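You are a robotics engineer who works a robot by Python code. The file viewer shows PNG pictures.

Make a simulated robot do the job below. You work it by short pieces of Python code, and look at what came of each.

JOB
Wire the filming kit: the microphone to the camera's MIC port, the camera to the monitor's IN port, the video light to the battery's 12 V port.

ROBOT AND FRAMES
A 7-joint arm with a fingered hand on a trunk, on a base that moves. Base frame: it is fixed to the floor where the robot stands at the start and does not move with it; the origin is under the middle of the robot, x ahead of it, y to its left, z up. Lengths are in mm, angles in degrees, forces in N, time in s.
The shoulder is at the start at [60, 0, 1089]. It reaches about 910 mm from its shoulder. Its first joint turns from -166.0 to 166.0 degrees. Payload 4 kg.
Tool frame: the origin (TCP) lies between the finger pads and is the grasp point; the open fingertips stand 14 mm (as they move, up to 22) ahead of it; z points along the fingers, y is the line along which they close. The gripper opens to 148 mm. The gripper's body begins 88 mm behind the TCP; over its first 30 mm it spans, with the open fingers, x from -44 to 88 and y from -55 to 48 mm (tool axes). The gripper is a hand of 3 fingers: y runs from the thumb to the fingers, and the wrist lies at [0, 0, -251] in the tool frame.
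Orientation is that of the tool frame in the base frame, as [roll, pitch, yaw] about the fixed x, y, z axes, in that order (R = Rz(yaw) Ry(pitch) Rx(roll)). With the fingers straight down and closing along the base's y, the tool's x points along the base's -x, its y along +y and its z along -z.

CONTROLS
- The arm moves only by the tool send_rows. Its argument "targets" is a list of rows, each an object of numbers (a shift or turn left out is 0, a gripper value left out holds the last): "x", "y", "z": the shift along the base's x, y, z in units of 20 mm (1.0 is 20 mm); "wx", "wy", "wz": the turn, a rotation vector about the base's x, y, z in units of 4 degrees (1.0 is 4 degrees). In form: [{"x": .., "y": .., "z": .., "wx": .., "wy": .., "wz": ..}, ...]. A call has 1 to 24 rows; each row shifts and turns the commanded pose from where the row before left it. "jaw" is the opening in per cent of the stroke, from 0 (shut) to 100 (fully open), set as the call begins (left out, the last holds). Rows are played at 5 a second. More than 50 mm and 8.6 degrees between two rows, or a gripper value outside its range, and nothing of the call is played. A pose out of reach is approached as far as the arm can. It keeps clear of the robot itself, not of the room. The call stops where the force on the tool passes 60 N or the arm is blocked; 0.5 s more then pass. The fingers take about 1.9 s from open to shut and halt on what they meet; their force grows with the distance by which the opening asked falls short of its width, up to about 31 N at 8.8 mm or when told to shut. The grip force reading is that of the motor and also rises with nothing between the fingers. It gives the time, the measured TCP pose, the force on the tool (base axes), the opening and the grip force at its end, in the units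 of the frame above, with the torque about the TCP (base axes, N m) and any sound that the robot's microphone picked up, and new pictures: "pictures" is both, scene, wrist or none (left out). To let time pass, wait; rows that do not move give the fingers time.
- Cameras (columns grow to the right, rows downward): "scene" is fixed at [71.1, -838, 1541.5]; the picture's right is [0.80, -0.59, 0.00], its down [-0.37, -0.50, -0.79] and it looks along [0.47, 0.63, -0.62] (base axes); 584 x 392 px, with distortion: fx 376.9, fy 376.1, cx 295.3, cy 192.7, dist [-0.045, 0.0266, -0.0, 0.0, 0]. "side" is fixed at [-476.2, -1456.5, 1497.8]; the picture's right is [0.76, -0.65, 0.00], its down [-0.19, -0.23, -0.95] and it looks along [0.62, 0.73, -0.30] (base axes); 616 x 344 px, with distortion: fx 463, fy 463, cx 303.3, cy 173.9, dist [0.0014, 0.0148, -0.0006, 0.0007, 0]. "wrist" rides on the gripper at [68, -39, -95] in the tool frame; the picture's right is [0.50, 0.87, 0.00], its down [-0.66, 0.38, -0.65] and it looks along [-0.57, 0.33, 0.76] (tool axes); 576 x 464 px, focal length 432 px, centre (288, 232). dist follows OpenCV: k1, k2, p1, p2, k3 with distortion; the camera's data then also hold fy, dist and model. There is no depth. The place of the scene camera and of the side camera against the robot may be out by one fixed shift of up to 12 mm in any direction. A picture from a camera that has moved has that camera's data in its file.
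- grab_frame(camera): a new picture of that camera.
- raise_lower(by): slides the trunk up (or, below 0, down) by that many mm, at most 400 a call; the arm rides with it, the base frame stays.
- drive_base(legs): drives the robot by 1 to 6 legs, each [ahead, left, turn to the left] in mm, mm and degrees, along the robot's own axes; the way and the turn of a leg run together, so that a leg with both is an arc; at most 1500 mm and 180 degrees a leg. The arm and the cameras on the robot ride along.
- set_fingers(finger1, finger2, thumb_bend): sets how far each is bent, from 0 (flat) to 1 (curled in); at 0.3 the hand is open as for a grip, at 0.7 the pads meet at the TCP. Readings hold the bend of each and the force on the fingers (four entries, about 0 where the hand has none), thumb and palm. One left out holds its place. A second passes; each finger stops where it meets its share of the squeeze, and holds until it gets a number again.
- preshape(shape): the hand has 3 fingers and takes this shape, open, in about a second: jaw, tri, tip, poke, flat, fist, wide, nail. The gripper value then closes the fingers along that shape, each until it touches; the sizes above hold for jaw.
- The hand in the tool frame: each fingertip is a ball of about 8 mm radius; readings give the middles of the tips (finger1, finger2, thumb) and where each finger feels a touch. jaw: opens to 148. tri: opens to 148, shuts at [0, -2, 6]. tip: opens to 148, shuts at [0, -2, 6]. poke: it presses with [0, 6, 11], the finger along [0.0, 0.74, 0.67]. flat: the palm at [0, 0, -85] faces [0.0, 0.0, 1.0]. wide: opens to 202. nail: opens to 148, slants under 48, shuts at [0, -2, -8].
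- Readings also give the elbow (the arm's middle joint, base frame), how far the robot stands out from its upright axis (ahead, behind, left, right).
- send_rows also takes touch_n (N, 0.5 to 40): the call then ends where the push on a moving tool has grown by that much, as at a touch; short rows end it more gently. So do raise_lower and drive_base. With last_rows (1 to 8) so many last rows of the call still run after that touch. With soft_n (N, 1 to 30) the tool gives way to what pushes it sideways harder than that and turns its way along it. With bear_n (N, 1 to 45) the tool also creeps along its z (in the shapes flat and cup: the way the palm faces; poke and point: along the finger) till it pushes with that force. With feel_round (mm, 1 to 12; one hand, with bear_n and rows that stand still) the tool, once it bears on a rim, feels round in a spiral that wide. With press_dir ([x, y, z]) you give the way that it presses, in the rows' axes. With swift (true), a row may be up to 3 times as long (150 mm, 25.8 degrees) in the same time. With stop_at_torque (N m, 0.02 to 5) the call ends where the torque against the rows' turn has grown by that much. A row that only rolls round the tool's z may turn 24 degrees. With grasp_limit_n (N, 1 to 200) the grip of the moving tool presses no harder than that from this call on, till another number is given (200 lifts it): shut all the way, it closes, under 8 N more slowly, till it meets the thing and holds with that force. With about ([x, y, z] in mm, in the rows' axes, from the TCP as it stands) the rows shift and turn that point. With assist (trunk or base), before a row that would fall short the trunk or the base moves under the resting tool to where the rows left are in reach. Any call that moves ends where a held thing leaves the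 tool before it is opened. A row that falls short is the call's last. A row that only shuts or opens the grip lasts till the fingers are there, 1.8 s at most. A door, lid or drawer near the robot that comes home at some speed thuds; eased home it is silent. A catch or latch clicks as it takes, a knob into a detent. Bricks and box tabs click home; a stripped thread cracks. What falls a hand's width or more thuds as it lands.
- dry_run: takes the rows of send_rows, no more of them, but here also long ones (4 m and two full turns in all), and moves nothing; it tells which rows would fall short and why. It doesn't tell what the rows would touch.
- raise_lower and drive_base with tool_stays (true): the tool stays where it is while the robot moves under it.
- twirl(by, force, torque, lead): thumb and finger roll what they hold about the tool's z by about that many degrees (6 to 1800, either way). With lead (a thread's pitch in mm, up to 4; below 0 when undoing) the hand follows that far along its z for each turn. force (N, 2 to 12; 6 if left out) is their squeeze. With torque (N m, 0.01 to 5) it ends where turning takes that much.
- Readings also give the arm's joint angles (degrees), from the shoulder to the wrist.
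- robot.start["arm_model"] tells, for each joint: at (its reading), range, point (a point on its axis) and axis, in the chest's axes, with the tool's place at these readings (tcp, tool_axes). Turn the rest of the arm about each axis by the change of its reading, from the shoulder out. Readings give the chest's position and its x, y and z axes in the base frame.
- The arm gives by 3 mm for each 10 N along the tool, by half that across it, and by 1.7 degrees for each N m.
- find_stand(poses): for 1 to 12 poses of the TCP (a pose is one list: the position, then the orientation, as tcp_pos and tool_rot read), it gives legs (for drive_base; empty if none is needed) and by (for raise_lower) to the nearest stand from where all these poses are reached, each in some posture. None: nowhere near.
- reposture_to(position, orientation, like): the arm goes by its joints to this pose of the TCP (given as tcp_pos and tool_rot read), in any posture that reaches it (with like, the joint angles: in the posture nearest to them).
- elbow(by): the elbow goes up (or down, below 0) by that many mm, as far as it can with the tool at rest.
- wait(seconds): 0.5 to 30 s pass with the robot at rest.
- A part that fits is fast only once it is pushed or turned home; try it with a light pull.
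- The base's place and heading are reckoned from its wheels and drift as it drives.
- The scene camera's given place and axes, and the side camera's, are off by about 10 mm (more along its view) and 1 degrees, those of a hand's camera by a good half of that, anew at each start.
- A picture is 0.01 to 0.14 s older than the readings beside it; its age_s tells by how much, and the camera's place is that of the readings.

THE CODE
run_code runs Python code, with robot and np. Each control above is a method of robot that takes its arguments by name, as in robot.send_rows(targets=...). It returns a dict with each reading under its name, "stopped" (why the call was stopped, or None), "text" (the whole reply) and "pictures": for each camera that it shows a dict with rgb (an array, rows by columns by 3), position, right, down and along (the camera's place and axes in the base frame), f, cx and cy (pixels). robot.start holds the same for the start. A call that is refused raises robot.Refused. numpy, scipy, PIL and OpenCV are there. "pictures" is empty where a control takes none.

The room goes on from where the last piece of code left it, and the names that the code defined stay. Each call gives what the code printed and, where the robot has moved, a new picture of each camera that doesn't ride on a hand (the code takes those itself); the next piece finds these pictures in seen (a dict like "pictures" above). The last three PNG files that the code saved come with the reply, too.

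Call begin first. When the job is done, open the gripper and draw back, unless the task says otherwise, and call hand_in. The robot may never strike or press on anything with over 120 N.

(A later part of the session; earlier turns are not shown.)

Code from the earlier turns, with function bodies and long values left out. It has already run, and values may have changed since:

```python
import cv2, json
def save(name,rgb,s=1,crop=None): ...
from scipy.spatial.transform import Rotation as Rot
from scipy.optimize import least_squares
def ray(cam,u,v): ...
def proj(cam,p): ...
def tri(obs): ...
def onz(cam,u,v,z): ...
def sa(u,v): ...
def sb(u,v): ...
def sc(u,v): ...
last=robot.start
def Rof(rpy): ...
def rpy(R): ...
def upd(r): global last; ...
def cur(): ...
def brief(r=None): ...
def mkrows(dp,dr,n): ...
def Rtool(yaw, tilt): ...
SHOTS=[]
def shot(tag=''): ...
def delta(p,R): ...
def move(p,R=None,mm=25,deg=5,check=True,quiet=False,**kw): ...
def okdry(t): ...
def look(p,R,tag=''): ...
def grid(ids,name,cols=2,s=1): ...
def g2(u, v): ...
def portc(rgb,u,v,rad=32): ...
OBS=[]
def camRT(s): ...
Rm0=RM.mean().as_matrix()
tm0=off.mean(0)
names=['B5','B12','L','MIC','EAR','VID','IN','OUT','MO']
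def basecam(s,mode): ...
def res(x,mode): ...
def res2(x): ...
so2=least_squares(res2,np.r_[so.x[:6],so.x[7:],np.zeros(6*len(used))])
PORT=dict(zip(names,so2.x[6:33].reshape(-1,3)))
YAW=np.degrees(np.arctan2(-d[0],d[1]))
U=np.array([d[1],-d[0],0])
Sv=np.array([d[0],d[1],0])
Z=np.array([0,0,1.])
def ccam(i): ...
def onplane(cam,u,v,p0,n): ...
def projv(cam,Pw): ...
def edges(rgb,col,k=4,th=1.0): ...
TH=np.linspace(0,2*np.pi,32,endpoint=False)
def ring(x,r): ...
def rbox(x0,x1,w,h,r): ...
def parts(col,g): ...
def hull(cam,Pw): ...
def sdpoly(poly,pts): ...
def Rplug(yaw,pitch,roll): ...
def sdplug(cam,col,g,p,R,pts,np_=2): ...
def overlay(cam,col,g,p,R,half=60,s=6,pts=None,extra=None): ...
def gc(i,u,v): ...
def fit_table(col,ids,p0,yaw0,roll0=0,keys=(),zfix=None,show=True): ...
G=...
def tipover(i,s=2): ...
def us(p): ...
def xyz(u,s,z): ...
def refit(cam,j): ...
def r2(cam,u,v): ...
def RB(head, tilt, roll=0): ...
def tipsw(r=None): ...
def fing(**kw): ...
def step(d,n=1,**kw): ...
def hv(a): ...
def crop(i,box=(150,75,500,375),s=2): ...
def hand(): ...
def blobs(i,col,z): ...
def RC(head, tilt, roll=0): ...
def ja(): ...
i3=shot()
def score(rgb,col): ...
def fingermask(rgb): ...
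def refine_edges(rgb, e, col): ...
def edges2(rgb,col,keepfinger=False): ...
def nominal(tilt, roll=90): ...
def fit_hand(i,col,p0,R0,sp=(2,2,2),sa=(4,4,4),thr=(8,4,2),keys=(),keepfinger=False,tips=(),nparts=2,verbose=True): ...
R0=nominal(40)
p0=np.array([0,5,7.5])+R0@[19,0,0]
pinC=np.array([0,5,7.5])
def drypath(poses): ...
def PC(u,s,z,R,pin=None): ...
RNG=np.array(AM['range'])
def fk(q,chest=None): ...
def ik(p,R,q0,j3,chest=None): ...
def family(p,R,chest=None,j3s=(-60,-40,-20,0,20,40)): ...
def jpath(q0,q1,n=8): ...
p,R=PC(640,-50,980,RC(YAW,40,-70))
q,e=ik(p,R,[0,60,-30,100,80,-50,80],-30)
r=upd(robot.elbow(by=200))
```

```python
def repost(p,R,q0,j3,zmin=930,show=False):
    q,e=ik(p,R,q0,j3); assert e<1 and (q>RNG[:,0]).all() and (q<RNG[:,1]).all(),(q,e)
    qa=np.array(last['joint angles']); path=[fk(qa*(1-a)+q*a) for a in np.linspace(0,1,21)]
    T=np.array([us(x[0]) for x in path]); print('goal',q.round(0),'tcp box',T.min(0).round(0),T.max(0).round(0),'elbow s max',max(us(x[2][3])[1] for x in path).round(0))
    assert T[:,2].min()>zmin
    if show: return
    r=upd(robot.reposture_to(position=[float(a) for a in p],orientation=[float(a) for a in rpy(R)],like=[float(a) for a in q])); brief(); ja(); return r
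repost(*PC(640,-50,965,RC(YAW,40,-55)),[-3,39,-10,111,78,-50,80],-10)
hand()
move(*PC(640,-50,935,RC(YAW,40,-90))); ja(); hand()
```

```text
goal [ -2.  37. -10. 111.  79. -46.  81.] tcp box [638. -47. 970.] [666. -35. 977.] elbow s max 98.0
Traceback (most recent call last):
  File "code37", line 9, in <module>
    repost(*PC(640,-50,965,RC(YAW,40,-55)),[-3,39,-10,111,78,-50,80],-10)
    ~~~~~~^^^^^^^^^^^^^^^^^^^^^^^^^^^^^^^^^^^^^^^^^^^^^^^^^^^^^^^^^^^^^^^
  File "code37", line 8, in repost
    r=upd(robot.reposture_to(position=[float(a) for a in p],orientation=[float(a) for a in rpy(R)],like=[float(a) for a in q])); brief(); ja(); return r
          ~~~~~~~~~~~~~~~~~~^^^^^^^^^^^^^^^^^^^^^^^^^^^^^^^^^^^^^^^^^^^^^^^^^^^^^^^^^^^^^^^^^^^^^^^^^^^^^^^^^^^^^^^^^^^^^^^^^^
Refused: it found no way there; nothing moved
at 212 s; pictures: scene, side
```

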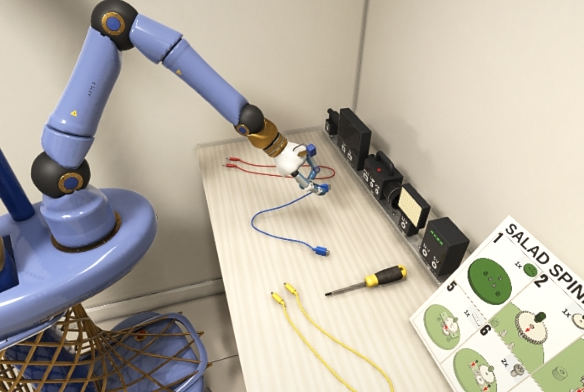

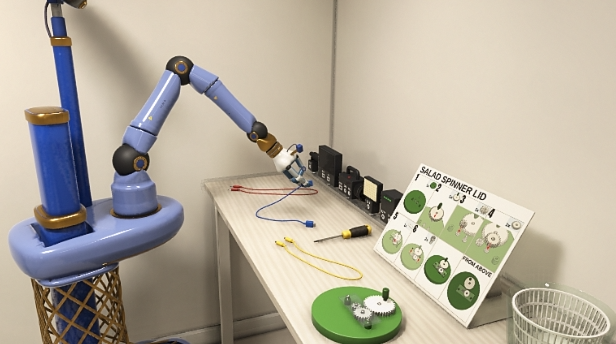

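```python
def jrows(qs,n=8,zmin=930):
    P_=[];qa=np.array(last['joint angles'])
    P_.append(fk(qa))
    for q in qs:
        for a in np.linspace(0,1,n+1)[1:]: P_.append(fk(qa*(1-a)+np.array(q)*a))
        qa=np.array(q)
    T=np.array([us(x[0]) for x in P_]); print('tcp box',T.min(0).round(0),T.max(0).round(0)); assert T[:,2].min()>zmin
    rows=[]
    for a,b in zip(P_[:-1],P_[1:]): rows+=mkrows(b[0]-a[0],Rot.from_matrix(b[1]@a[1].T).as_rotvec(degrees=True),1)
    return rows
q0=np.array(last['joint angles']); q1=q0.copy(); q1[5]=-14
rows=jrows([q1],6); print(robot.dry_run(targets=rows)['text'][:100])
upd(robot.send_rows(targets=rows)); brief(); ja()
```

```text
tcp box [638. -79. 973.] [ 665.  -47. 1018.]
every row is in reach
fingertips at the last pose, as now bent (base frame): [[599.0, -305.0, 1017.0
t 214.1 p [604.2, -292.3, 1018.2] rot [-127.1, -26.9, -117.2] F [0.1, -0.2, -0.3] T [0.01, -0.01, -0.01] w 38.8 g 13.2 stop None
J [-10.2, 30.9, -36.4, 112.8, 44.0, -13.6, 132.4] elbow [ 240.63   96.69 1359.3 ]
at 214 s; pictures: scene, side
```

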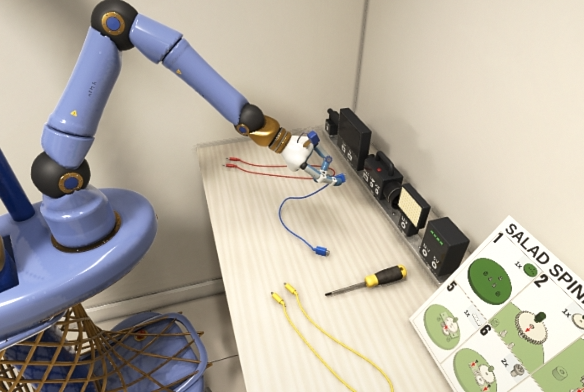

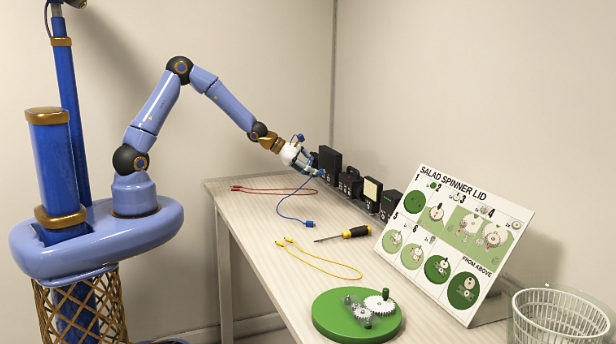

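```python
q,e=ik(*PC(640,-50,965,RC(YAW,40,-55)),[-3,39,-10,111,78,-50,80],-20)
upd(robot.send_rows(targets=jrows([q],12))); brief(); ja()
r=upd(robot.elbow(by=100)); ja()
move(*PC(640,-50,950,RC(YAW,40,-90))); ja()
r=upd(robot.elbow(by=100)); ja()
move(*PC(640,-50,918,RC(YAW,40,-90)),mm=8,touch_n=3); ja()
r=step([0,0,-24],24,touch_n=2); upd(robot.wait(seconds=1)); print(last['text'])
p,R=cur(); print('pinch',us(p+R@pinC),'fk',us(fk(last['joint angles'])[0]+R@pinC), 'wrist', us(fk(last['joint angles'])[2][5]))
sd=robot.grab_frame(camera='side')['pictures']['side']['rgb']; sc_=robot.grab_frame(camera='scene')['pictures']['scene']['rgb']
save('a.png',np.hstack([cv2.resize(sd[100:250,180:360],None,fx=5,fy=5,interpolation=cv2.INTER_CUBIC),cv2.resize(sc_[70:257,180:380],(802,750),interpolation=cv2.INTER_CUBIC)]))
```

```text
tcp box [639. -78. 970.] [ 671.  -43. 1019.]
t 217.4 p [590.6, -249.0, 969.7] rot [-139.7, -55.2, -109.7] F [0.4, -0.3, -0.6] T [0.03, -0.02, -0.01] w 38.7 g 13.1 stop None
J [-46.6, 77.7, -79.4, 111.2, 76.2, 11.8, 120.6] elbow [ 223.95  306.51 1152.5 ]
J [-44.6, 69.5, -73.0, 111.2, 35.8, 4.4, 155.4] elbow [ 229.39  287.65 1196.2 ]
t 220.4 p [589.7, -246.4, 950.7] rot [153.6, -89.7, -42.8] F [0.6, 0.5, 0.4] T [0.0, 0.01, 0.0] w 38.7 g 13.1 stop None
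J [-52.8, 116.2, -89.4, 105.1, 44.4, 19.0, 160.1] elbow [185.93 291.6  931.9 ]
J [-52.7, 113.1, -86.8, 105.1, 34.0, 16.9, 168.5] elbow [186.34 304.22 951.5 ]
t 222.9 p [591.4, -247.2, 917.8] rot [149.6, -89.8, -38.6] F [0.5, 0.5, -0.3] T [0.01, -0.03, 0.04] w 38.9 g 13.2 stop None
J [-52.8, 118.0, -86.1, 102.3, 35.7, 19.4, 171.9] elbow [184.07 287.47 920.1 ]
t 225.6 p [591.7, -247.3, 910.2] rot [147.0, -89.5, -35.8] F [-0.1, -0.4, -0.5] T [-0.03, -0.01, -0.01] w 38.8 g 13.1 stop None
time: 226.6
tcp_pos: [591.7, -247.3, 910.3]
tool_rot: [148.2, -89.3, -36.9]
ft_force: [0.7, -0.5, 0.2]
mean force: [0.08, -0.16, -0.44]
ft_torque: [0.0, -0.02, -0.03]
width: 38.8
grip_force: 13.1
shape: fingers
bend: [0.67, 0.68, 1.0]
finger forces: [13.1, 13.3, 0.0, 0.0, 0.0, 0.0]
fingertips: [[12.3, 4.9, 6.7], [-8.7, 6.4, 7.3], [0.3, 28.3, -40.0]]
touch: [[7.4, 4.4, 6.5], [-4.1, 5.0, 7.2], -]
joint angles: [-52.9, 118.7, -85.5, 102.0, 36.2, 19.1, 172.2]
elbow: [266.7, 214.4, 916.9]
trunk travel left (down, up): [-518.0, 72.0]
robot x, y, heading: [-0.1, 3.1, -0.0]
stands out: [612.0, 285.0, 314.0, 270.0]
chest position: [0.4, 0.5, 1081.9]
chest axes: [[1.0, 0.0, -0.0001], [0.0, 1.0, -0.0001], [0.0001, 0.0001, 1.0]]
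pinch [641.03 -49.94 910.25] fk [640.53 -49.92 908.1 ] wrist [477.3  150.18 910.73]
at 227 s; pictures: scene, side, a.png
```

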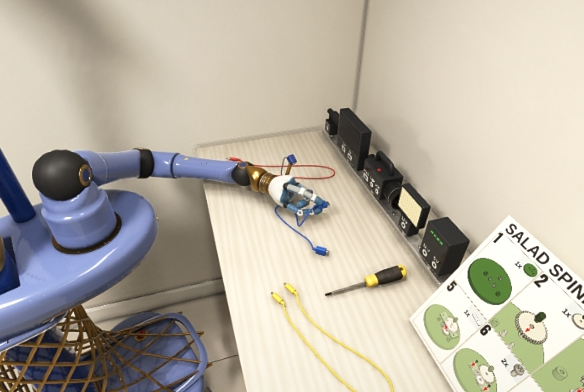

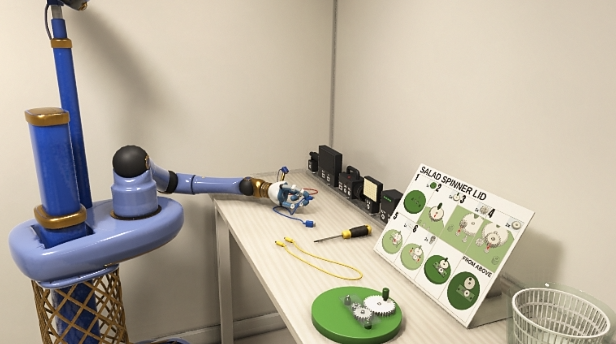

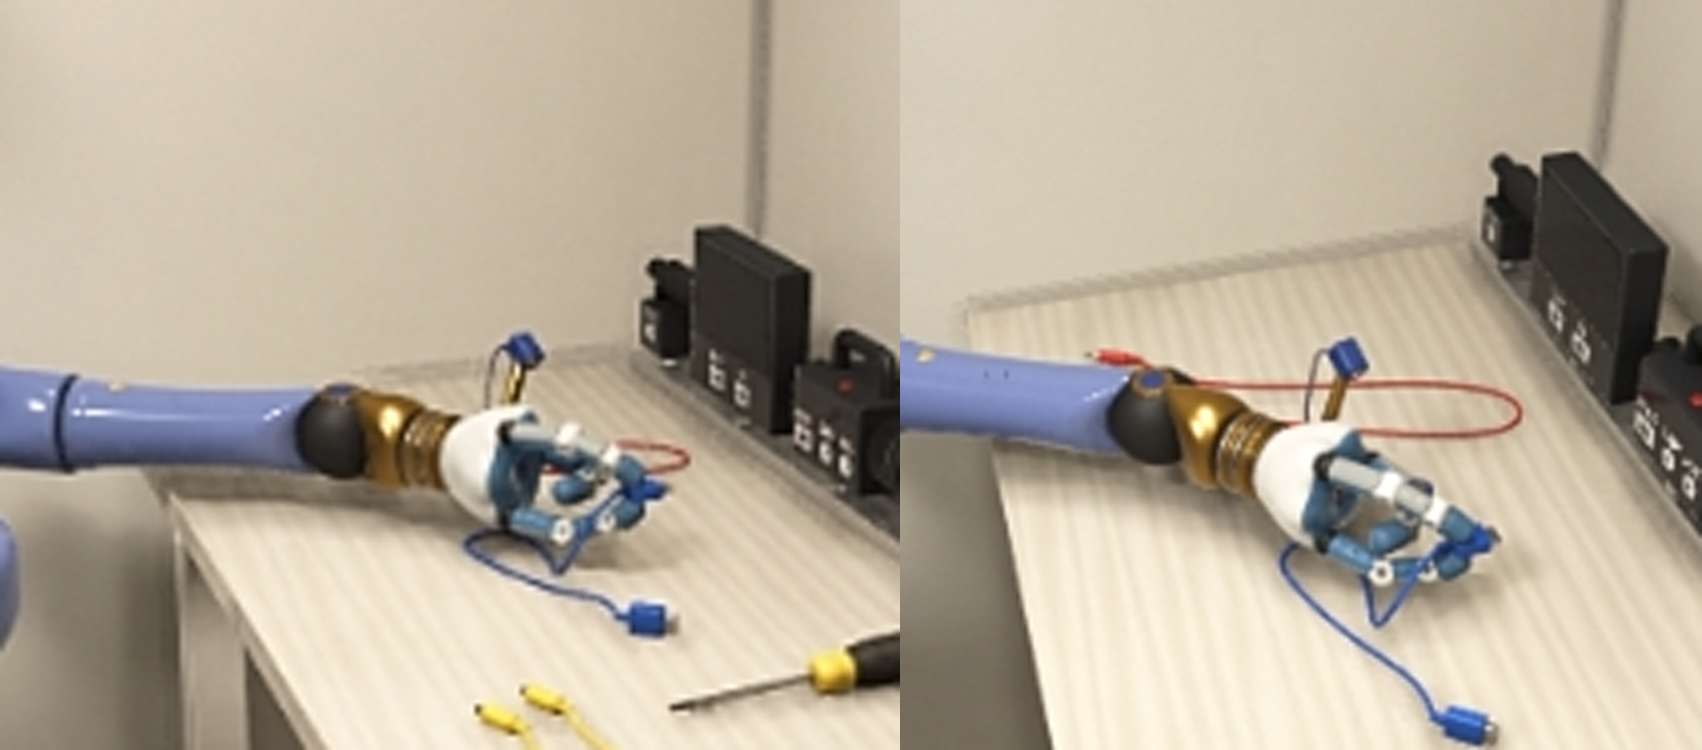

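```python
move(*PC(640,-50,960,RC(YAW,40,-85))); ja()
move(*PC(640,-50,960,RC(YAW,40,-45))); ja()
move(*PC(640,-60,930,RC(YAW,35,0))); ja(); hand()
```

```text
t 227.6 p [589.7, -248.8, 961.0] rot [-141.9, -84.7, -107.2] F [0.2, 0.6, -0.8] T [0.0, 0.0, 0.0] w 38.8 g 13.5 stop None
J [-51.9, 106.9, -86.2, 106.6, 38.8, 15.0, 162.2] elbow [197.37 310.88 984.6 ]
t 229.6 p [589.2, -247.6, 965.8] rot [-139.6, -45.3, -109.3] F [-0.3, 0.4, -0.6] T [-0.01, 0.02, 0.03] w 38.8 g 13.2 stop None
J [-39.7, 56.9, -66.7, 112.7, 44.7, 1.4, 142.2] elbow [ 234.51  250.07 1255.3 ]
t 232.0 p [587.7, -265.9, 938.5] rot [-145.3, 0.2, -109.0] F [-0.5, 0.4, -0.4] T [-0.04, -0.01, 0.03] w 38.9 g 13.3 stop None
J [21.3, 30.4, -10.3, 106.5, 51.4, 13.9, 123.2] elbow [ 255.97    6.15 1353.9 ]
tips [[12.3, 4.9, 6.7], [-8.7, 6.4, 7.3]] ff [13.2, 13.2] touch [[6.7, 5.1, 6.5], [-4.3, 5.5, 7.0], None]
at 232 s; pictures: scene, side
```

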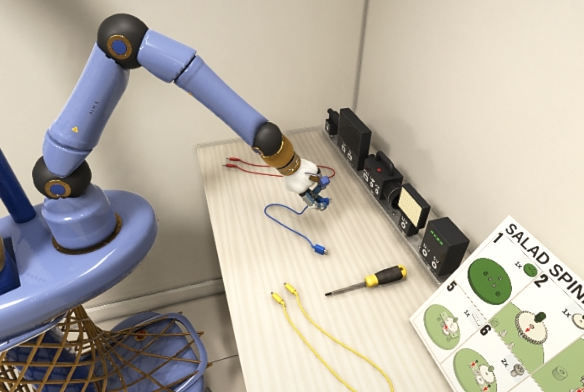

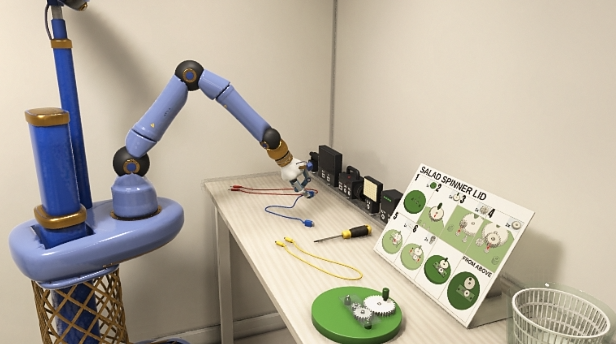

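```python
R=RC(YAW,38)
move(*PC(640,-85,872,R),mm=12)
step([0,0,-14],14,touch_n=2)
fing(finger1=0.58,finger2=0.58)
step([0,0,25],4); upd(robot.wait(seconds=1)); ia=shot()
ids=[]
for hd,ti in [(YAW,15),(YAW+50,0),(YAW+100,0),(YAW+160,0),(YAW+220,0)]:
    R=RC(hd,ti); move(xyz(645,-85,862)-R@np.array([-24,-24,62]),R,deg=7); upd(robot.wait(seconds=.5)); ids.append(shot()); ja()
grid([ia]+ids,'a.png',3,1)
```

```text
t 233.6 p [574.6, -289.0, 881.5] rot [-141.9, -0.1, -108.7] F [0.5, 0.4, -0.7] T [0.0, 0.0, -0.03] w 38.8 g 13.8 stop None
t 236.7 p [575.1, -289.8, 869.6] rot [-141.9, 0.0, -108.7] F [0.0, -0.1, 0.1] T [0.0, -0.04, -0.02] w 38.5 g 12.5 stop stopped in row 13: the force on the tool changed by as much as was asked; the commanded pose now lies on the row's line, as far along as the tool got
bend [0.57, 0.58, 1.0] tips [[28.0, 14.7, 6.7], [-26.0, 13.8, 7.0], [0.3, 28.3, -40.0]] ff [5.2, 6.7, 0.1, 0.0, 0.0, 0.0] g 6.0 F [2.3, -0.8, 11.6] None
t 239.3 p [575.5, -288.1, 889.7] rot [-141.8, 0.0, -108.7] F [0.6, 0.3, -0.2] T [0.03, -0.02, 0.01] w 38.0 g 0.0 stop stopped in row 4: the held thing left the tool; the commanded pose is now the measured one
t 241.6 p [536.6, -302.1, 913.2] rot [-164.8, 0.2, -108.8] F [0.2, 0.9, 0.3] T [0.0, -0.02, 0.0] w 37.6 g 0.1 stop None
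J [12.0, 40.6, -31.5, 93.4, 38.1, 41.3, 137.3] elbow [ 301.35   30.99 1325.1 ]
t 244.2 p [575.1, -323.2, 924.8] rot [179.8, 0.1, -59.2] F [0.5, -0.1, 0.1] T [0.01, -0.03, -0.04] w 38.0 g 0.0 stop None
J [20.6, 55.7, -25.0, 57.5, 21.7, 70.8, 106.6] elbow [ 352.15   -1.32 1248.3 ]
t 246.7 p [601.5, -318.7, 924.6] rot [179.6, -0.2, -8.5] F [-0.4, 0.1, -0.2] T [0.01, 0.02, -0.01] w 37.8 g 0.1 stop None
J [24.1, 59.3, -15.6, 48.0, 13.7, 73.7, 62.6] elbow [ 363.81  -18.56 1229.7 ]
t 249.4 p [617.1, -285.9, 923.4] rot [-179.7, 0.0, 50.8] F [-0.1, -0.2, 0.5] T [-0.07, -0.04, 0.03] w 37.8 g 0.0 stop None
J [25.2, 58.8, -5.0, 47.9, 4.4, 73.8, 10.1] elbow [ 360.49  -16.   1231.4 ]
t 252.0 p [595.5, -258.9, 925.3] rot [179.8, 0.2, 111.4] F [-0.1, 0.5, 0.5] T [0.0, 0.01, 0.0] w 38.1 g 0.0 stop None
J [29.3, 50.7, 6.6, 63.6, -5.6, 65.8, -44.1] elbow [ 337.61  -26.32 1274.  ]
at 252 s; pictures: scene, side, a.png
```

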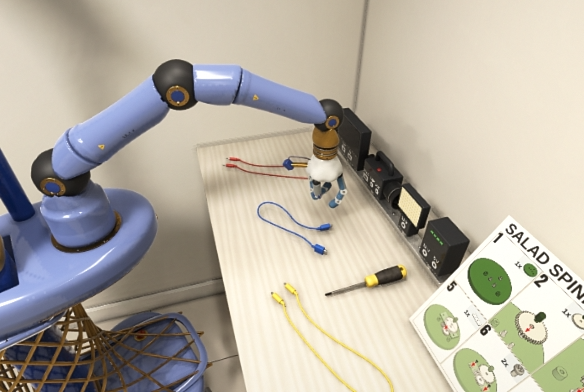

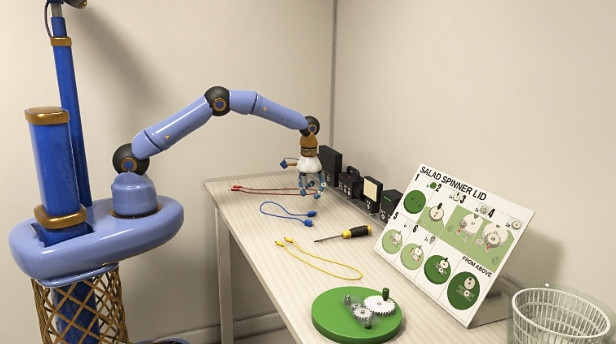

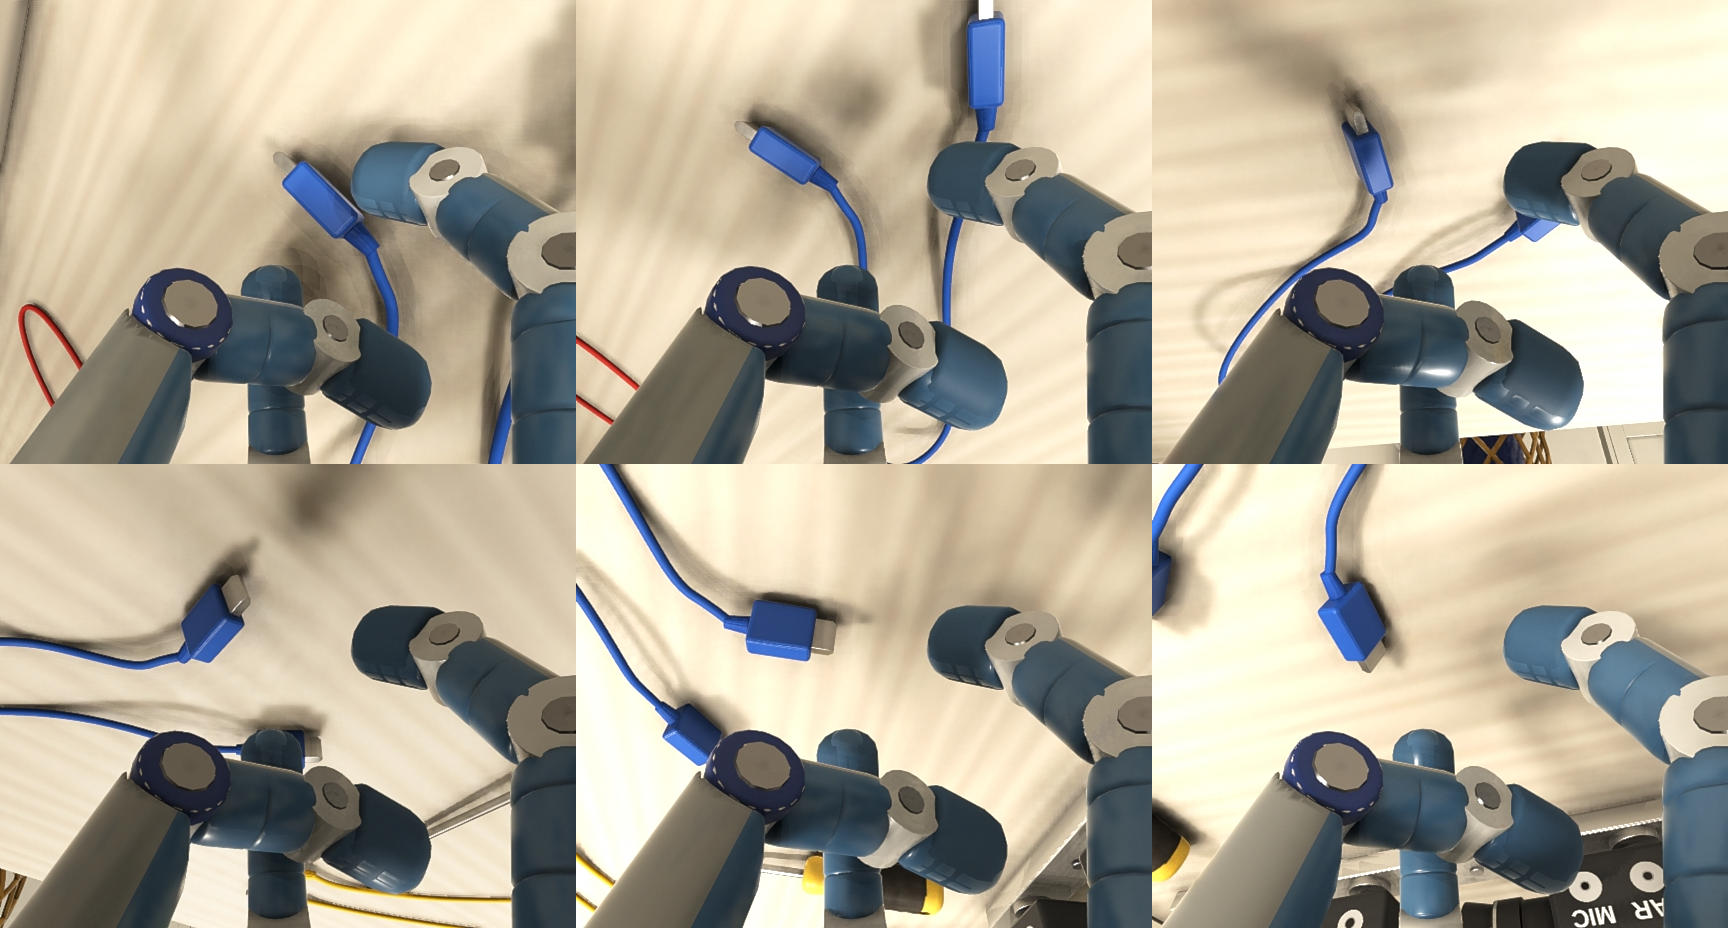

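```python
def fit_table(col,ids,p0,yaw0,roll0=0,keys=(),zfix=None,pitchsd=3,rollsd=3,thr=(9,4,2),percam=True,half=65):
    g=dict(G[col]); cams=[ccam(i) for i in ids]; E=[edges2(c['rgb'],col) for c in cams]; nk=len(keys); m=len(ids) if (percam and len(ids)>1) else 0
    x=np.r_[p0,yaw0,0,roll0,[g[k] for k in keys],np.zeros(3*m)].astype(float)
    off=lambda x,j: x[6+nk+3*j:9+nk+3*j] if m else 0
    for th in thr:
        g.update(zip(keys,x[6:])); R=Rplug(*x[3:6]); sel=[]
        for j,(c,e) in enumerate(zip(cams,E)):
            p=x[:3]+off(x,j); e=e[np.abs(sdplug(c,col,g,p,R,e))<th]
            end=projv(c,p+R@[-g['L']-g['bl'],0,0])[0]; sel.append(e[np.linalg.norm(e-end,axis=1)>11])
        def f(x):
            gg=dict(g); gg.update(zip(keys,x[6:])); R=Rplug(*x[3:6])
            r=np.concatenate([sdplug(c,col,gg,x[:3]+off(x,j),R,e) for j,(c,e) in enumerate(zip(cams,sel))])
            r=np.sign(r)*np.sqrt(2*(np.sqrt(1+(r/.4)**2)-1))*.4
            return np.r_[r/.9,x[4]/pitchsd,(x[5]-roll0)/rollsd, 0 if zfix is None else (x[2]-zfix)/.3, x[6+nk:]/.45]
        so=least_squares(f,x); x=so.x
    g.update(zip(keys,x[6:]))
    print(col,'p',x[:3],'us',us(x[:3]),'ypr',x[3:6],{k:round(float(v),2) for k,v in zip(keys,x[6:])},'med',np.median(np.abs(so.fun)).round(2),'n',sum(map(len,sel)))
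    return x,[overlay(c,col,g,x[:3]+off(x,j),Rplug(*x[3:6]),half=half,s=4,pts=e) for j,(c,e) in enumerate(zip(cams,sel))]
allv=[ia]+ids
c0=tri([(ccam(allv[0]),320,198),(ccam(allv[1]),785-576,154),(ccam(allv[3]),213,624-464),(ccam(allv[4]),780-576,630-464),(ccam(allv[5]),1352-1152,622-464)]);print(c0)
x,im=fit_table('blue',allv,c0[0]+12.5*hv(-10),-10,120,rollsd=30,thr=(12,8,4,2))
x,im=fit_table('blue',allv,x[:3],x[3],x[5],rollsd=30,thr=(3,2),keys=('L','W','H','b0','b1'))
print((parts('blue',dict(G['blue'],L=x[6],W=x[7],H=x[8]))[0]@Rplug(*x[3:6]).T+x[:3])[:,2].min(), x[11:].reshape(-1,3))
save('a.png',np.vstack([np.hstack(im[:3]),np.hstack(im[3:])]))
```

```text
(array([ 581.68, -293.85,  861.27]), [[1.8, -2.1], [-2.3, -1.3], [-4.3, -1.5], [-0.6, 1.2], [-1.5, -0.2]])
blue p [ 593.21 -297.51  863.76] us [657.78 -87.97 863.76] ypr [-19.68  -0.1  115.37] {} med 0.26 n 1068
blue p [ 593.29 -297.51  861.57] us [657.85 -87.94 861.57] ypr [-19.56  -0.33 115.27] {'L': 25.56, 'W': 20.47, 'H': 10.17, 'b0': 3.81, 'b1': 2.7} med 0.16 n 994
850.4719537723124 [[-0.77  0.9  -0.02]
 [-0.96  0.21 -0.48]
 [-0.54 -0.11  0.07]
 [-0.36 -1.27  0.16]
 [ 1.58 -0.23  0.05]
 [ 1.05  0.5   0.22]]
at 252 s; pictures: a.png
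```

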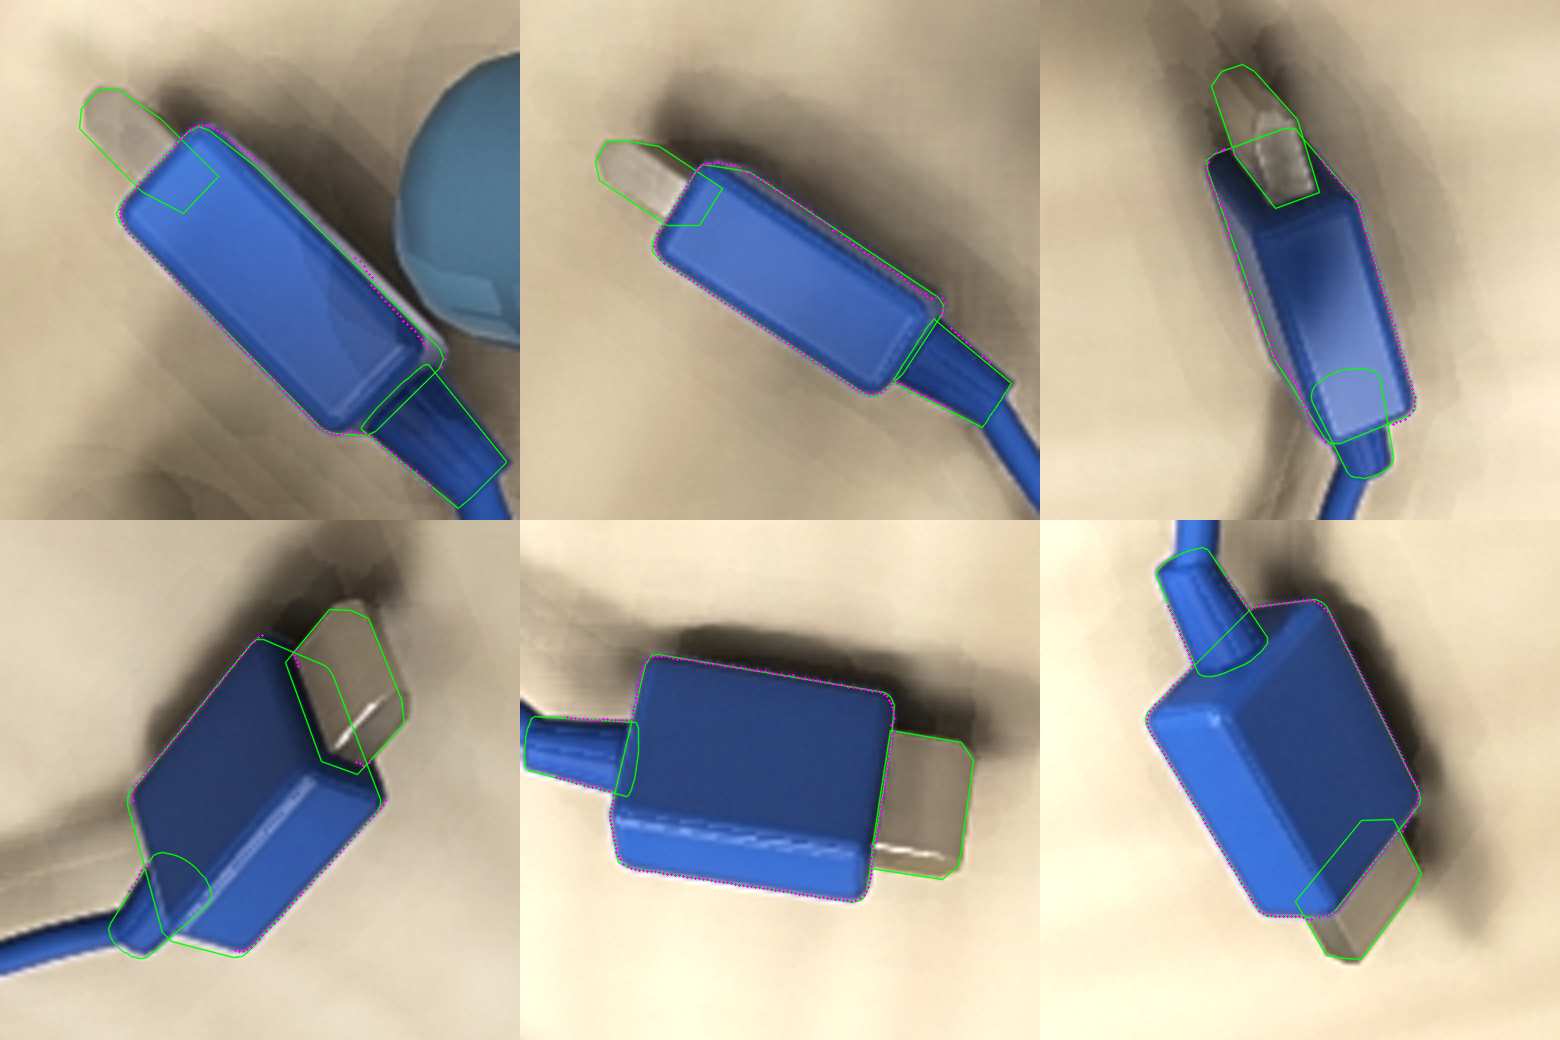

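```python
xb=x.copy(); Rb=Rplug(*xb[3:6]); OBS2=[(i,k,c) for i,k,c,_ in OBS]
for j,i in enumerate(allv):
    for nm,q in (('pf',[0,0,0]),('pr',[-25.5,0,0])):
        OBS2.append((i,nm,projv(ccam(i),xb[:3]+xb[11+3*j:14+3*j]+Rb@np.array(q))[0]))
# ports seen in the last view and in the rolled view
names2=names+['pf','pr']
def findports(i,tol=8,which=None):
    c=ccam(i); out=[]
    for n in (which or names):
        if (PORT[n]-c['position'])@c['along']<40: continue
        q=projv(c,PORT[n])[0]
        if not(12<q[0]<564 and 12<q[1]<452): continue
        hw=(14.6,8.8) if n in('VID','IN','OUT') else (9,9)
        outl=np.array([PORT[n]+a*hw[0]*Sv+b*hw[1]*Z for a,b in ([(-1,-1),(1,-1),(1,1),(-1,1)] if hw[0]>10 else zip(np.cos(TH),np.sin(TH)))])
        po=projv(c,outl).astype(np.float32); A=cv2.contourArea(po)
        cc,ct=portc(c['rgb'],*q,rad=int(max(32,np.abs(po-q).max()+12)))
        if cc is None: continue
        A2=cv2.contourArea(ct.astype(np.float32)); M=cv2.moments(po); bias=np.array([M['m10'],M['m01']])/M['m00']-q
        if np.linalg.norm(cc-bias-q)<tol and abs(A2/A-1)<.12: out.append((n,cc-bias,A2/A,cc-bias-q))
    return out
for i in range(16,len(SHOTS)):
    f=findports(i)
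    if f and i not in range(17,26):
        print(i,[(n,d.round(1).tolist(),round(a,2)) for n,c,a,d in f]); OBS2+=[(i,n,c) for n,c,a,d in f]
used=sorted(set(o[0] for o in OBS2)); BC={i:basecam(SHOTS[i],'avg') for i in used}; nX=len(names2)*3
def res3(x):
    dt=x[:3];dR=Rot.from_rotvec(x[3:6],degrees=True).as_matrix();X=x[6:6+nX].reshape(-1,3);E=x[6+nX:].reshape(-1,6);out=[];cams={}
    for j,i in enumerate(used):
        t,R=BC[i]; R=Rot.from_rotvec(E[j,3:],degrees=True).as_matrix()@R; t=t+E[j,:3]+R@dt; cams[i]=(t,R@dR)
    for i,k,c in OBS2:
        t,R=cams[i]; q=R.T@(X[names2.index(k)]-t); out+=list((432*q[:2]/q[2]+[288,232]-c)/(0.2 if k in names else .4))
    return np.r_[out,(E[:,:3]/0.4).ravel(),(E[:,3:]/0.05).ravel(),(X[:9,2]-X[:9,2].mean())/0.2]
so3=least_squares(res3,np.r_[so2.x[:33],xb[:3],xb[:3]+Rb@[-25.5,0,0],np.zeros(6*len(used))],loss='soft_l1',f_scale=2)
print(np.sqrt(np.mean(so3.fun[:2*len(OBS2)]**2)),so3.x[:6],np.sqrt(np.diag(np.linalg.inv(so3.jac.T@so3.jac)))[:9])
X=so3.x[6:6+nX].reshape(-1,3); print(np.array([us(a) for a in X]), np.linalg.norm(X[-1]-X[-2]))
```

```text
16 [('B5', [-0.6, 0.5], 0.97), ('B12', [-0.5, 0.6], 0.98), ('L', [-0.6, 0.8], 0.96)]
26 [('B12', [0.6, 1.0], 0.97), ('L', [0.5, 1.1], 0.97)]
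27 [('VID', [0.2, 2.0], 0.97)]
31 [('L', [-0.0, 0.9], 0.96)]
32 [('L', [-0.0, 0.9], 0.96)]
38 [('B12', [0.6, 0.3], 0.98)]
39 [('B12', [-0.1, 0.3], 0.98)]
44 [('B5', [1.4, 0.8], 0.97)]
45 [('B5', [0.8, -0.3], 0.95)]
46 [('B5', [0.7, 1.4], 0.96)]
47 [('B5', [-0.1, 1.3], 0.96)]
58 [('B5', [1.4, 0.8], 0.97), ('B12', [1.6, 0.8], 0.97), ('L', [2.4, 0.9], 0.96)]
64 [('MIC', [0.7, 1.9], 0.93), ('EAR', [-0.4, 1.4], 0.93)]
0.3926538901891358 [-0.91 -6.24  0.31  0.16  0.13  0.03] [0.26 0.31 0.34 0.04 0.05 0.05 0.38 0.51 0.37]
[[ 825.3  -315.96  900.09]
 [ 825.34 -276.13  900.07]
 [ 825.43 -176.18  900.14]
 [ 825.27  -27.34  900.24]
 [ 825.32    6.5   900.13]
 [ 825.52   45.54  900.08]
 [ 825.58  163.68  899.9 ]
 [ 825.51  213.71  899.92]
 [ 825.33  363.97  900.11]
 [ 657.77  -87.65  861.64]
 [ 632.31  -87.41  861.49]] 25.455822952473795
at 252 s; pictures: none, as the robot has not moved
```

```python
DT=so3.x[:3];DR=Rot.from_rotvec(so3.x[3:6],degrees=True).as_matrix(); TM=tm0+Rm0@DT; RMc=Rm0@DR
TCAM=dict(position=TM,right=RMc[:,0],down=RMc[:,1],along=RMc[:,2],f=432.,cx=288.,cy=232.)
PORT=dict(zip(names,X[:9])); PUS={n:us(PORT[n]) for n in names}
G['blue'].update(L=25.5,W=20.45,H=10.17,b0=3.8,b1=2.7)
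a,i1=fit_table('red',[14,15],[541.7,164.5,855.5],130,keys=('L','r','b0','b1'),zfix=855.6,pitchsd=1)
b,i2=fit_table('red',[14,15],[513.6,136.6,855.5],131,keys=('L','r','b0','b1'),zfix=855.6,pitchsd=1)
c,i3_=fit_table('yel',[11,12],[388.7,-385.7,857],91,keys=('L','r','b0','b1'),zfix=856.9,pitchsd=1)
d,i4=fit_table('yel',[11,12],[349.6,-389.9,857],92,keys=('L','r','b0','b1'),zfix=856.9,pitchsd=1)
p,R,im=fit_hand(i3,'blue',p0,R0,thr=(14,8,4,2)); print(R.T@(np.array([.4,5.2,7.5])-p))
def family(p,R,chest=None,j3s=(-60,-40,-20,0,20,40)):
    for j3 in j3s:
        q,e=ik(p,R,[0,60,j3,90,30,40,60],j3,chest)
        if q[5]<0: q[4]+=180;q[5]*=-1;q[6]+=180;q=(q+180)%360-180
        print(j3,q.round(0),'err',round(e,1),'elbow',us(fk(q,chest)[2][3]).round(0))
ch=(xyz(35,85,1088),Rot.from_euler('z',YAW,degrees=True).as_matrix())
for t in (30,35):
    print('pick',t);family(*PC(473,323,861,RC(130,t)),ch,(-40,-20,0,20))
    print('MO',t);family(*PC(807,364,900,RC(YAW,t)),ch,(-60,-40,-20,0))
    print('MIC',t);family(*PC(807,-27,900,RC(YAW,t)),ch,(-40,-20,0))
```

```text
red p [541.3  162.93 855.63] us [458.66 330.43 855.63] ypr [134.41   0.58  -0.17] {'L': 25.08, 'r': 4.77, 'b0': 3.93, 'b1': 2.59} med 0.06 n 280
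red p [513.39 135.21 855.64] us [441.31 295.12 855.64] ypr [134.37   0.64   0.1 ] {'L': 25.12, 'r': 4.8, 'b0': 3.86, 'b1': 2.6} med 0.09 n 320
yel p [ 387.42 -387.05  856.96] us [ 492.4  -239.68  856.96] ypr [95.56  0.91 -0.01] {'L': 24.7, 'r': 5.68, 'b0': 3.71, 'b1': 2.33} med 0.07 n 310
yel p [ 348.93 -391.    856.94] us [ 457.3  -255.96  856.94] ypr [95.67  0.95  0.25] {'L': 24.74, 'r': 5.77, 'b0': 3.79, 'b1': 2.39} med 0.1 n 354
blue d [ 0.6   1.12 -0.66] rot(roll,pitch,yaw) [-2.34  4.07  0.64] [] sd [0.33 0.71 0.51 0.76 0.46 0.59] n 131 med 0.1
[-19.79  -1.05  -0.39]
pick 30
-40 [-46.  53. -40.  91.  52.  80.  17.] err 0.0 elbow [ 309.  276. 1267.]
-20 [-34.  47. -20.  91.  39.  71.  26.] err 0.0 elbow [ 328.  225. 1290.]
0 [-20.  46.   0.  91.  25.  66.  36.] err 0.0 elbow [ 346.  175. 1297.]
20 [-6. 47. 20. 91. 10. 62. 47.] err 0.0 elbow [ 364.  125. 1290.]
MO 30
-60 [ -40.   78.  -60.   35.   52.   54. -168.] err 0.0 elbow [ 369.  276. 1142.]
-40 [ -36.   73.  -40.   35.   30.   50. -162.] err 0.0 elbow [ 375.  262. 1159.]
-20 [ -31.   70.  -20.   35.    6.   49. -154.] err 0.0 elbow [ 382.  245. 1169.]
0 [ -25.   69.    0.   35.  -17.   49. -147.] err 0.0 elbow [ 391.  226. 1173.]
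MIC 30
-40 [ -9.  61. -40.  64.  59.  43. 137.] err 0.0 elbow [ 404.  109. 1226.]
-20 [  1.  57. -20.  64.  37.  35. 147.] err 0.0 elbow [ 395.   70. 1245.]
0 [ 11.  55.   0.  64.  10.  32. 162.] err 0.0 elbow [ 387.   29. 1251.]
pick 35
-40 [-44.  56. -40.  87.  54.  86.  16.] err 0.0 elbow [ 324.  273. 1252.]
-20 [-32.  50. -20.  87.  41.  77.  24.] err 0.0 elbow [ 342.  222. 1276.]
0 [-18.  49.   0.  87.  27.  71.  34.] err 0.0 elbow [ 358.  171. 1283.]
20 [-5. 50. 20. 87. 13. 67. 45.] err 0.0 elbow [ 375.  120. 1276.]
MO 35
-60 [ -46.   75.  -60.   48.   54.   44. -172.] err 0.0 elbow [ 346.  302. 1156.]
-40 [ -41.   69.  -40.   48.   29.   39. -163.] err 0.0 elbow [ 356.  280. 1181.]
-20 [ -34.   66.  -20.   48.    2.   37. -151.] err 0.0 elbow [ 368.  254. 1196.]
0 [ -26.   64.    0.   48.  -24.   38. -139.] err 0.0 elbow [ 382.  226. 1201.]
MIC 35
-40 [-10.  59. -40.  71.  70.  37. 126.] err 0.0 elbow [ 398.  117. 1237.]
-20 [ -0.  54. -20.  71.  47.  28. 136.] err 0.0 elbow [ 388.   73. 1257.]
0 [ 11.  53.   0.  71.  17.  23. 155.] err 0.0 elbow [ 379.   29. 1264.]
at 252 s; pictures: none, as the robot has not moved
```

```python
G['red'].update(L=25.1,r=4.78,b0=3.9,b1=2.6); G['yel'].update(L=24.8,r=5.75,b0=3.8,b1=2.4)
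for t,ro in ((32,20),(32,30),(32,40)):
    print('MO',t,ro);family(*PC(807,364,900,RC(YAW,t,ro)),ch,(-60,-40,-20,0))
    print(' pre');family(*PC(740,364,900,RC(YAW,t,ro)),ch,(-40,-20,0))
```

```text
MO 32 20
-60 [-43.  73. -60.  57.  86.  47. 167.] err 0.0 elbow [ 355.  287. 1169.]
-40 [-37.  66. -40.  57.  66.  38. 170.] err 0.0 elbow [ 364.  258. 1201.]
-20 [-29.  61. -20.  57.  42.  30. 180.] err 0.0 elbow [ 375.  223. 1219.]
0 [ -19.   60.    0.   57.   13.   26. -164.] err 0.0 elbow [ 388.  188. 1225.]
 pre
-40 [-46.  56. -40.  80.  77.  31. 155.] err 0.0 elbow [ 317.  279. 1255.]
-20 [-34.  50. -20.  80.  54.  21. 165.] err 0.0 elbow [ 335.  232. 1277.]
0 [ -22.   49.    0.   80.   17.   15. -168.] err 0.0 elbow [ 352.  187. 1283.]
MO 32 30
-60 [-42.  73. -60.  62. 102.  51. 157.] err 0.0 elbow [ 359.  282. 1168.]
-40 [-35.  65. -40.  62.  85.  40. 156.] err 0.0 elbow [ 368.  249. 1203.]
-20 [-26.  61. -20.  62.  66.  31. 160.] err 0.0 elbow [ 379.  211. 1223.]
0 [-16.  59.   0.  62.  41.  23. 172.] err 0.0 elbow [ 391.  171. 1229.]
 pre
-40 [-43.  56. -40.  84.  96.  37. 140.] err 0.0 elbow [ 326.  269. 1254.]
-20 [-31.  50. -20.  84.  84.  25. 140.] err 0.0 elbow [ 342.  220. 1277.]
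0 [-18.  49.   0.  84.  65.  15. 148.] err 0.0 elbow [ 358.  171. 1284.]
MO 32 40
-60 [-40.  75. -60.  65. 116.  56. 151.] err 0.0 elbow [ 366.  275. 1159.]
-40 [-33.  66. -40.  65. 101.  46. 146.] err 0.0 elbow [ 376.  240. 1197.]
-20 [-24.  61. -20.  65.  86.  35. 145.] err 0.0 elbow [ 386.  199. 1219.]
0 [-13.  60.   0.  65.  68.  26. 149.] err 0.0 elbow [ 396.  156. 1226.]
 pre
-40 [-41.  57. -40.  87. 110.  45. 131.] err 0.0 elbow [ 337.  261. 1246.]
-20 [-28.  51. -20.  87. 102.  34. 126.] err 0.0 elbow [ 352.  209. 1271.]
0 [-15.  50.   0.  87.  93.  23. 123.] err 0.0 elbow [ 366.  157. 1278.]
at 252 s; pictures: none, as the robot has not moved
```

```python
fing(finger1=0.45,finger2=0.45)
move(xyz(520,0,1050),Rtool(-50,0)); ja()
r=upd(robot.drive_base(legs=[[0,0,-19]])); brief(); print(r['robot x, y, heading'],r['stands out'])
r=upd(robot.drive_base(legs=[[35,80,0]],touch_n=10)); brief(); print(r['robot x, y, heading'],r['stands out'],us(np.array(r['chest position'])))
```

```text
bend [0.45, 0.45, 0.99] tips [[45.2, 27.5, 5.7], [-47.4, 26.2, 6.3], [0.0, 28.4, -38.0]] ff [0.0, 0.0, 0.0, 0.1, 0.0, 0.1] g 0.0 F [-0.4, 0.3, 0.6] None
t 255.4 p [489.4, -170.3, 1049.9] rot [-179.7, 0.0, 130.1] F [-0.5, -0.8, -0.1] T [0.04, -0.01, 0.02] w 49.0 g 0.1 stop None
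J [31.3, 20.4, 12.7, 92.7, -4.9, 67.5, -57.5] elbow [ 203.63   -5.87 1391.8 ]
t 256.9 p [408.1, -319.4, 1049.3] rot [-179.8, -0.1, 111.0] F [0.4, -0.4, 0.0] T [-0.03, -0.02, 0.01] w 49.0 g 0.0 stop None
[-0.5, 1.4, -18.9] [569.0, 318.0, 313.0, 306.0]
t 259.3 p [467.6, -255.5, 1049.4] rot [-179.8, -0.1, 111.0] F [-0.3, -0.4, -0.6] T [0.06, -0.04, -0.01] w 49.2 g 0.0 stop None
[56.6, 67.1, -19.0] [569.0, 329.0, 313.0, 320.0] [  35.01   80.71 1087.2 ]
at 259 s; pictures: scene, side
```

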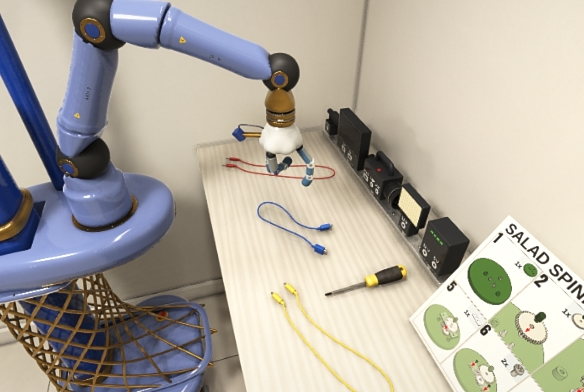

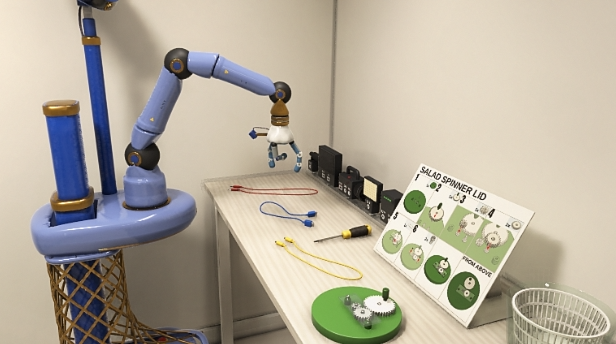

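```python
O=np.zeros(3)
def us(p): p=np.array(p)-O; return np.array([np.dot(p,U),np.dot(p,Sv),p[2]])
def xyz(u,s,z): return O+u*U+s*Sv+z*Z
def setframe(o,yaw):
    global O,U,Sv,YAW,PORT
    O=np.array(o,float);YAW=yaw;U=hv(yaw);Sv=hv(yaw+90);PORT={n:xyz(*PUS[n]) for n in names}
def register(ids,tol=14):
    for it in range(2):
        ob=[(i,n,c) for i in ids for n,c,a,d in findports(i,tol)]
        cams={i:ccam(i) for i in ids}
        def f(x):
            u_=hv(YAW+x[3]);s_=hv(YAW+x[3]+90);E=x[4:].reshape(-1,6);out=[]
            for i,n,c in ob:
                e=E[ids.index(i)]; P_=O+x[:3]+PUS[n][0]*u_+PUS[n][1]*s_+PUS[n][2]*Z
                P_=cams[i]['position']+Rot.from_rotvec(e[3:],degrees=True).apply(P_-cams[i]['position'])+e[:3]
                out+=list((projv(cams[i],P_)[0]-c)/.2)
            return np.r_[out,(E[:,:3]/.4).ravel(),(E[:,3:]/.05).ravel(),x[2]/.3,x[:2]/30,x[3]/2]
        so=least_squares(f,np.zeros(4+6*len(ids)),loss='soft_l1',f_scale=2); x=so.x
        old=PORT['VID'].copy(); setframe(O+x[:3],YAW+x[3]); print(len(ob),'obs; O',O,'yaw',round(YAW,2),'VID moved',PORT['VID']-old,'rms',np.sqrt(np.mean(so.fun[:2*len(ob)]**2)).round(2)); tol=6
fing(thumb_bend=0.3,finger1=0.3,finger2=0.3)
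ids=[look(xyz(620,30,1010),Rtool(-50,15)),look(xyz(660,200,1000),Rtool(-50,15)),look(xyz(680,290,990),Rtool(-50,15))]
register(ids); grid(ids,'a.png',3,1)
```

```text
bend [0.31, 0.3, 0.34] tips [[69.3, 39.9, 6.3], [-69.8, 41.4, 6.4], [0.2, -61.9, 12.1]] ff [0.1, 0.0, 0.1, 0.1, 0.1, 0.1] g 0.2 F [0.1, 0.0, -0.3] None
t 262.5 p [595.5, -173.4, 1010.7] rot [-179.9, 14.9, 129.7] F [-0.5, 0.2, 0.1] T [0.01, -0.03, -0.01] w 126.9 g 0.2 stop None
65 [14.3, 24.8, 15.9, 95.5, -18.8, 49.1, -48.3] [59.4, 65.2, 1087.2]
t 264.8 p [687.7, -26.5, 999.8] rot [-179.7, 14.8, 130.2] F [0.5, 0.2, 1.0] T [0.02, 0.0, 0.01] w 126.9 g 0.1 stop None
66 [-6.5, 35.9, 15.7, 79.4, -24.2, 58.0, -29.1] [59.4, 65.2, 1087.2]
t 266.5 p [735.1, 53.0, 990.6] rot [180.0, 15.1, 130.0] F [-1.1, 0.3, 0.4] T [-0.01, 0.0, 0.0] w 126.9 g 0.0 stop None
67 [-16.7, 45.7, 15.1, 63.5, -25.8, 65.5, -22.8] [59.4, 65.3, 1087.2]
15 obs; O [-0.54 -0.61 -0.07] yaw -18.96 VID moved [-0.29  0.25 -0.07] rms 0.34
15 obs; O [-0.54 -0.61 -0.1 ] yaw -18.96 VID moved [-0.    0.   -0.03] rms 0.34
at 267 s; pictures: scene, side, a.png
```

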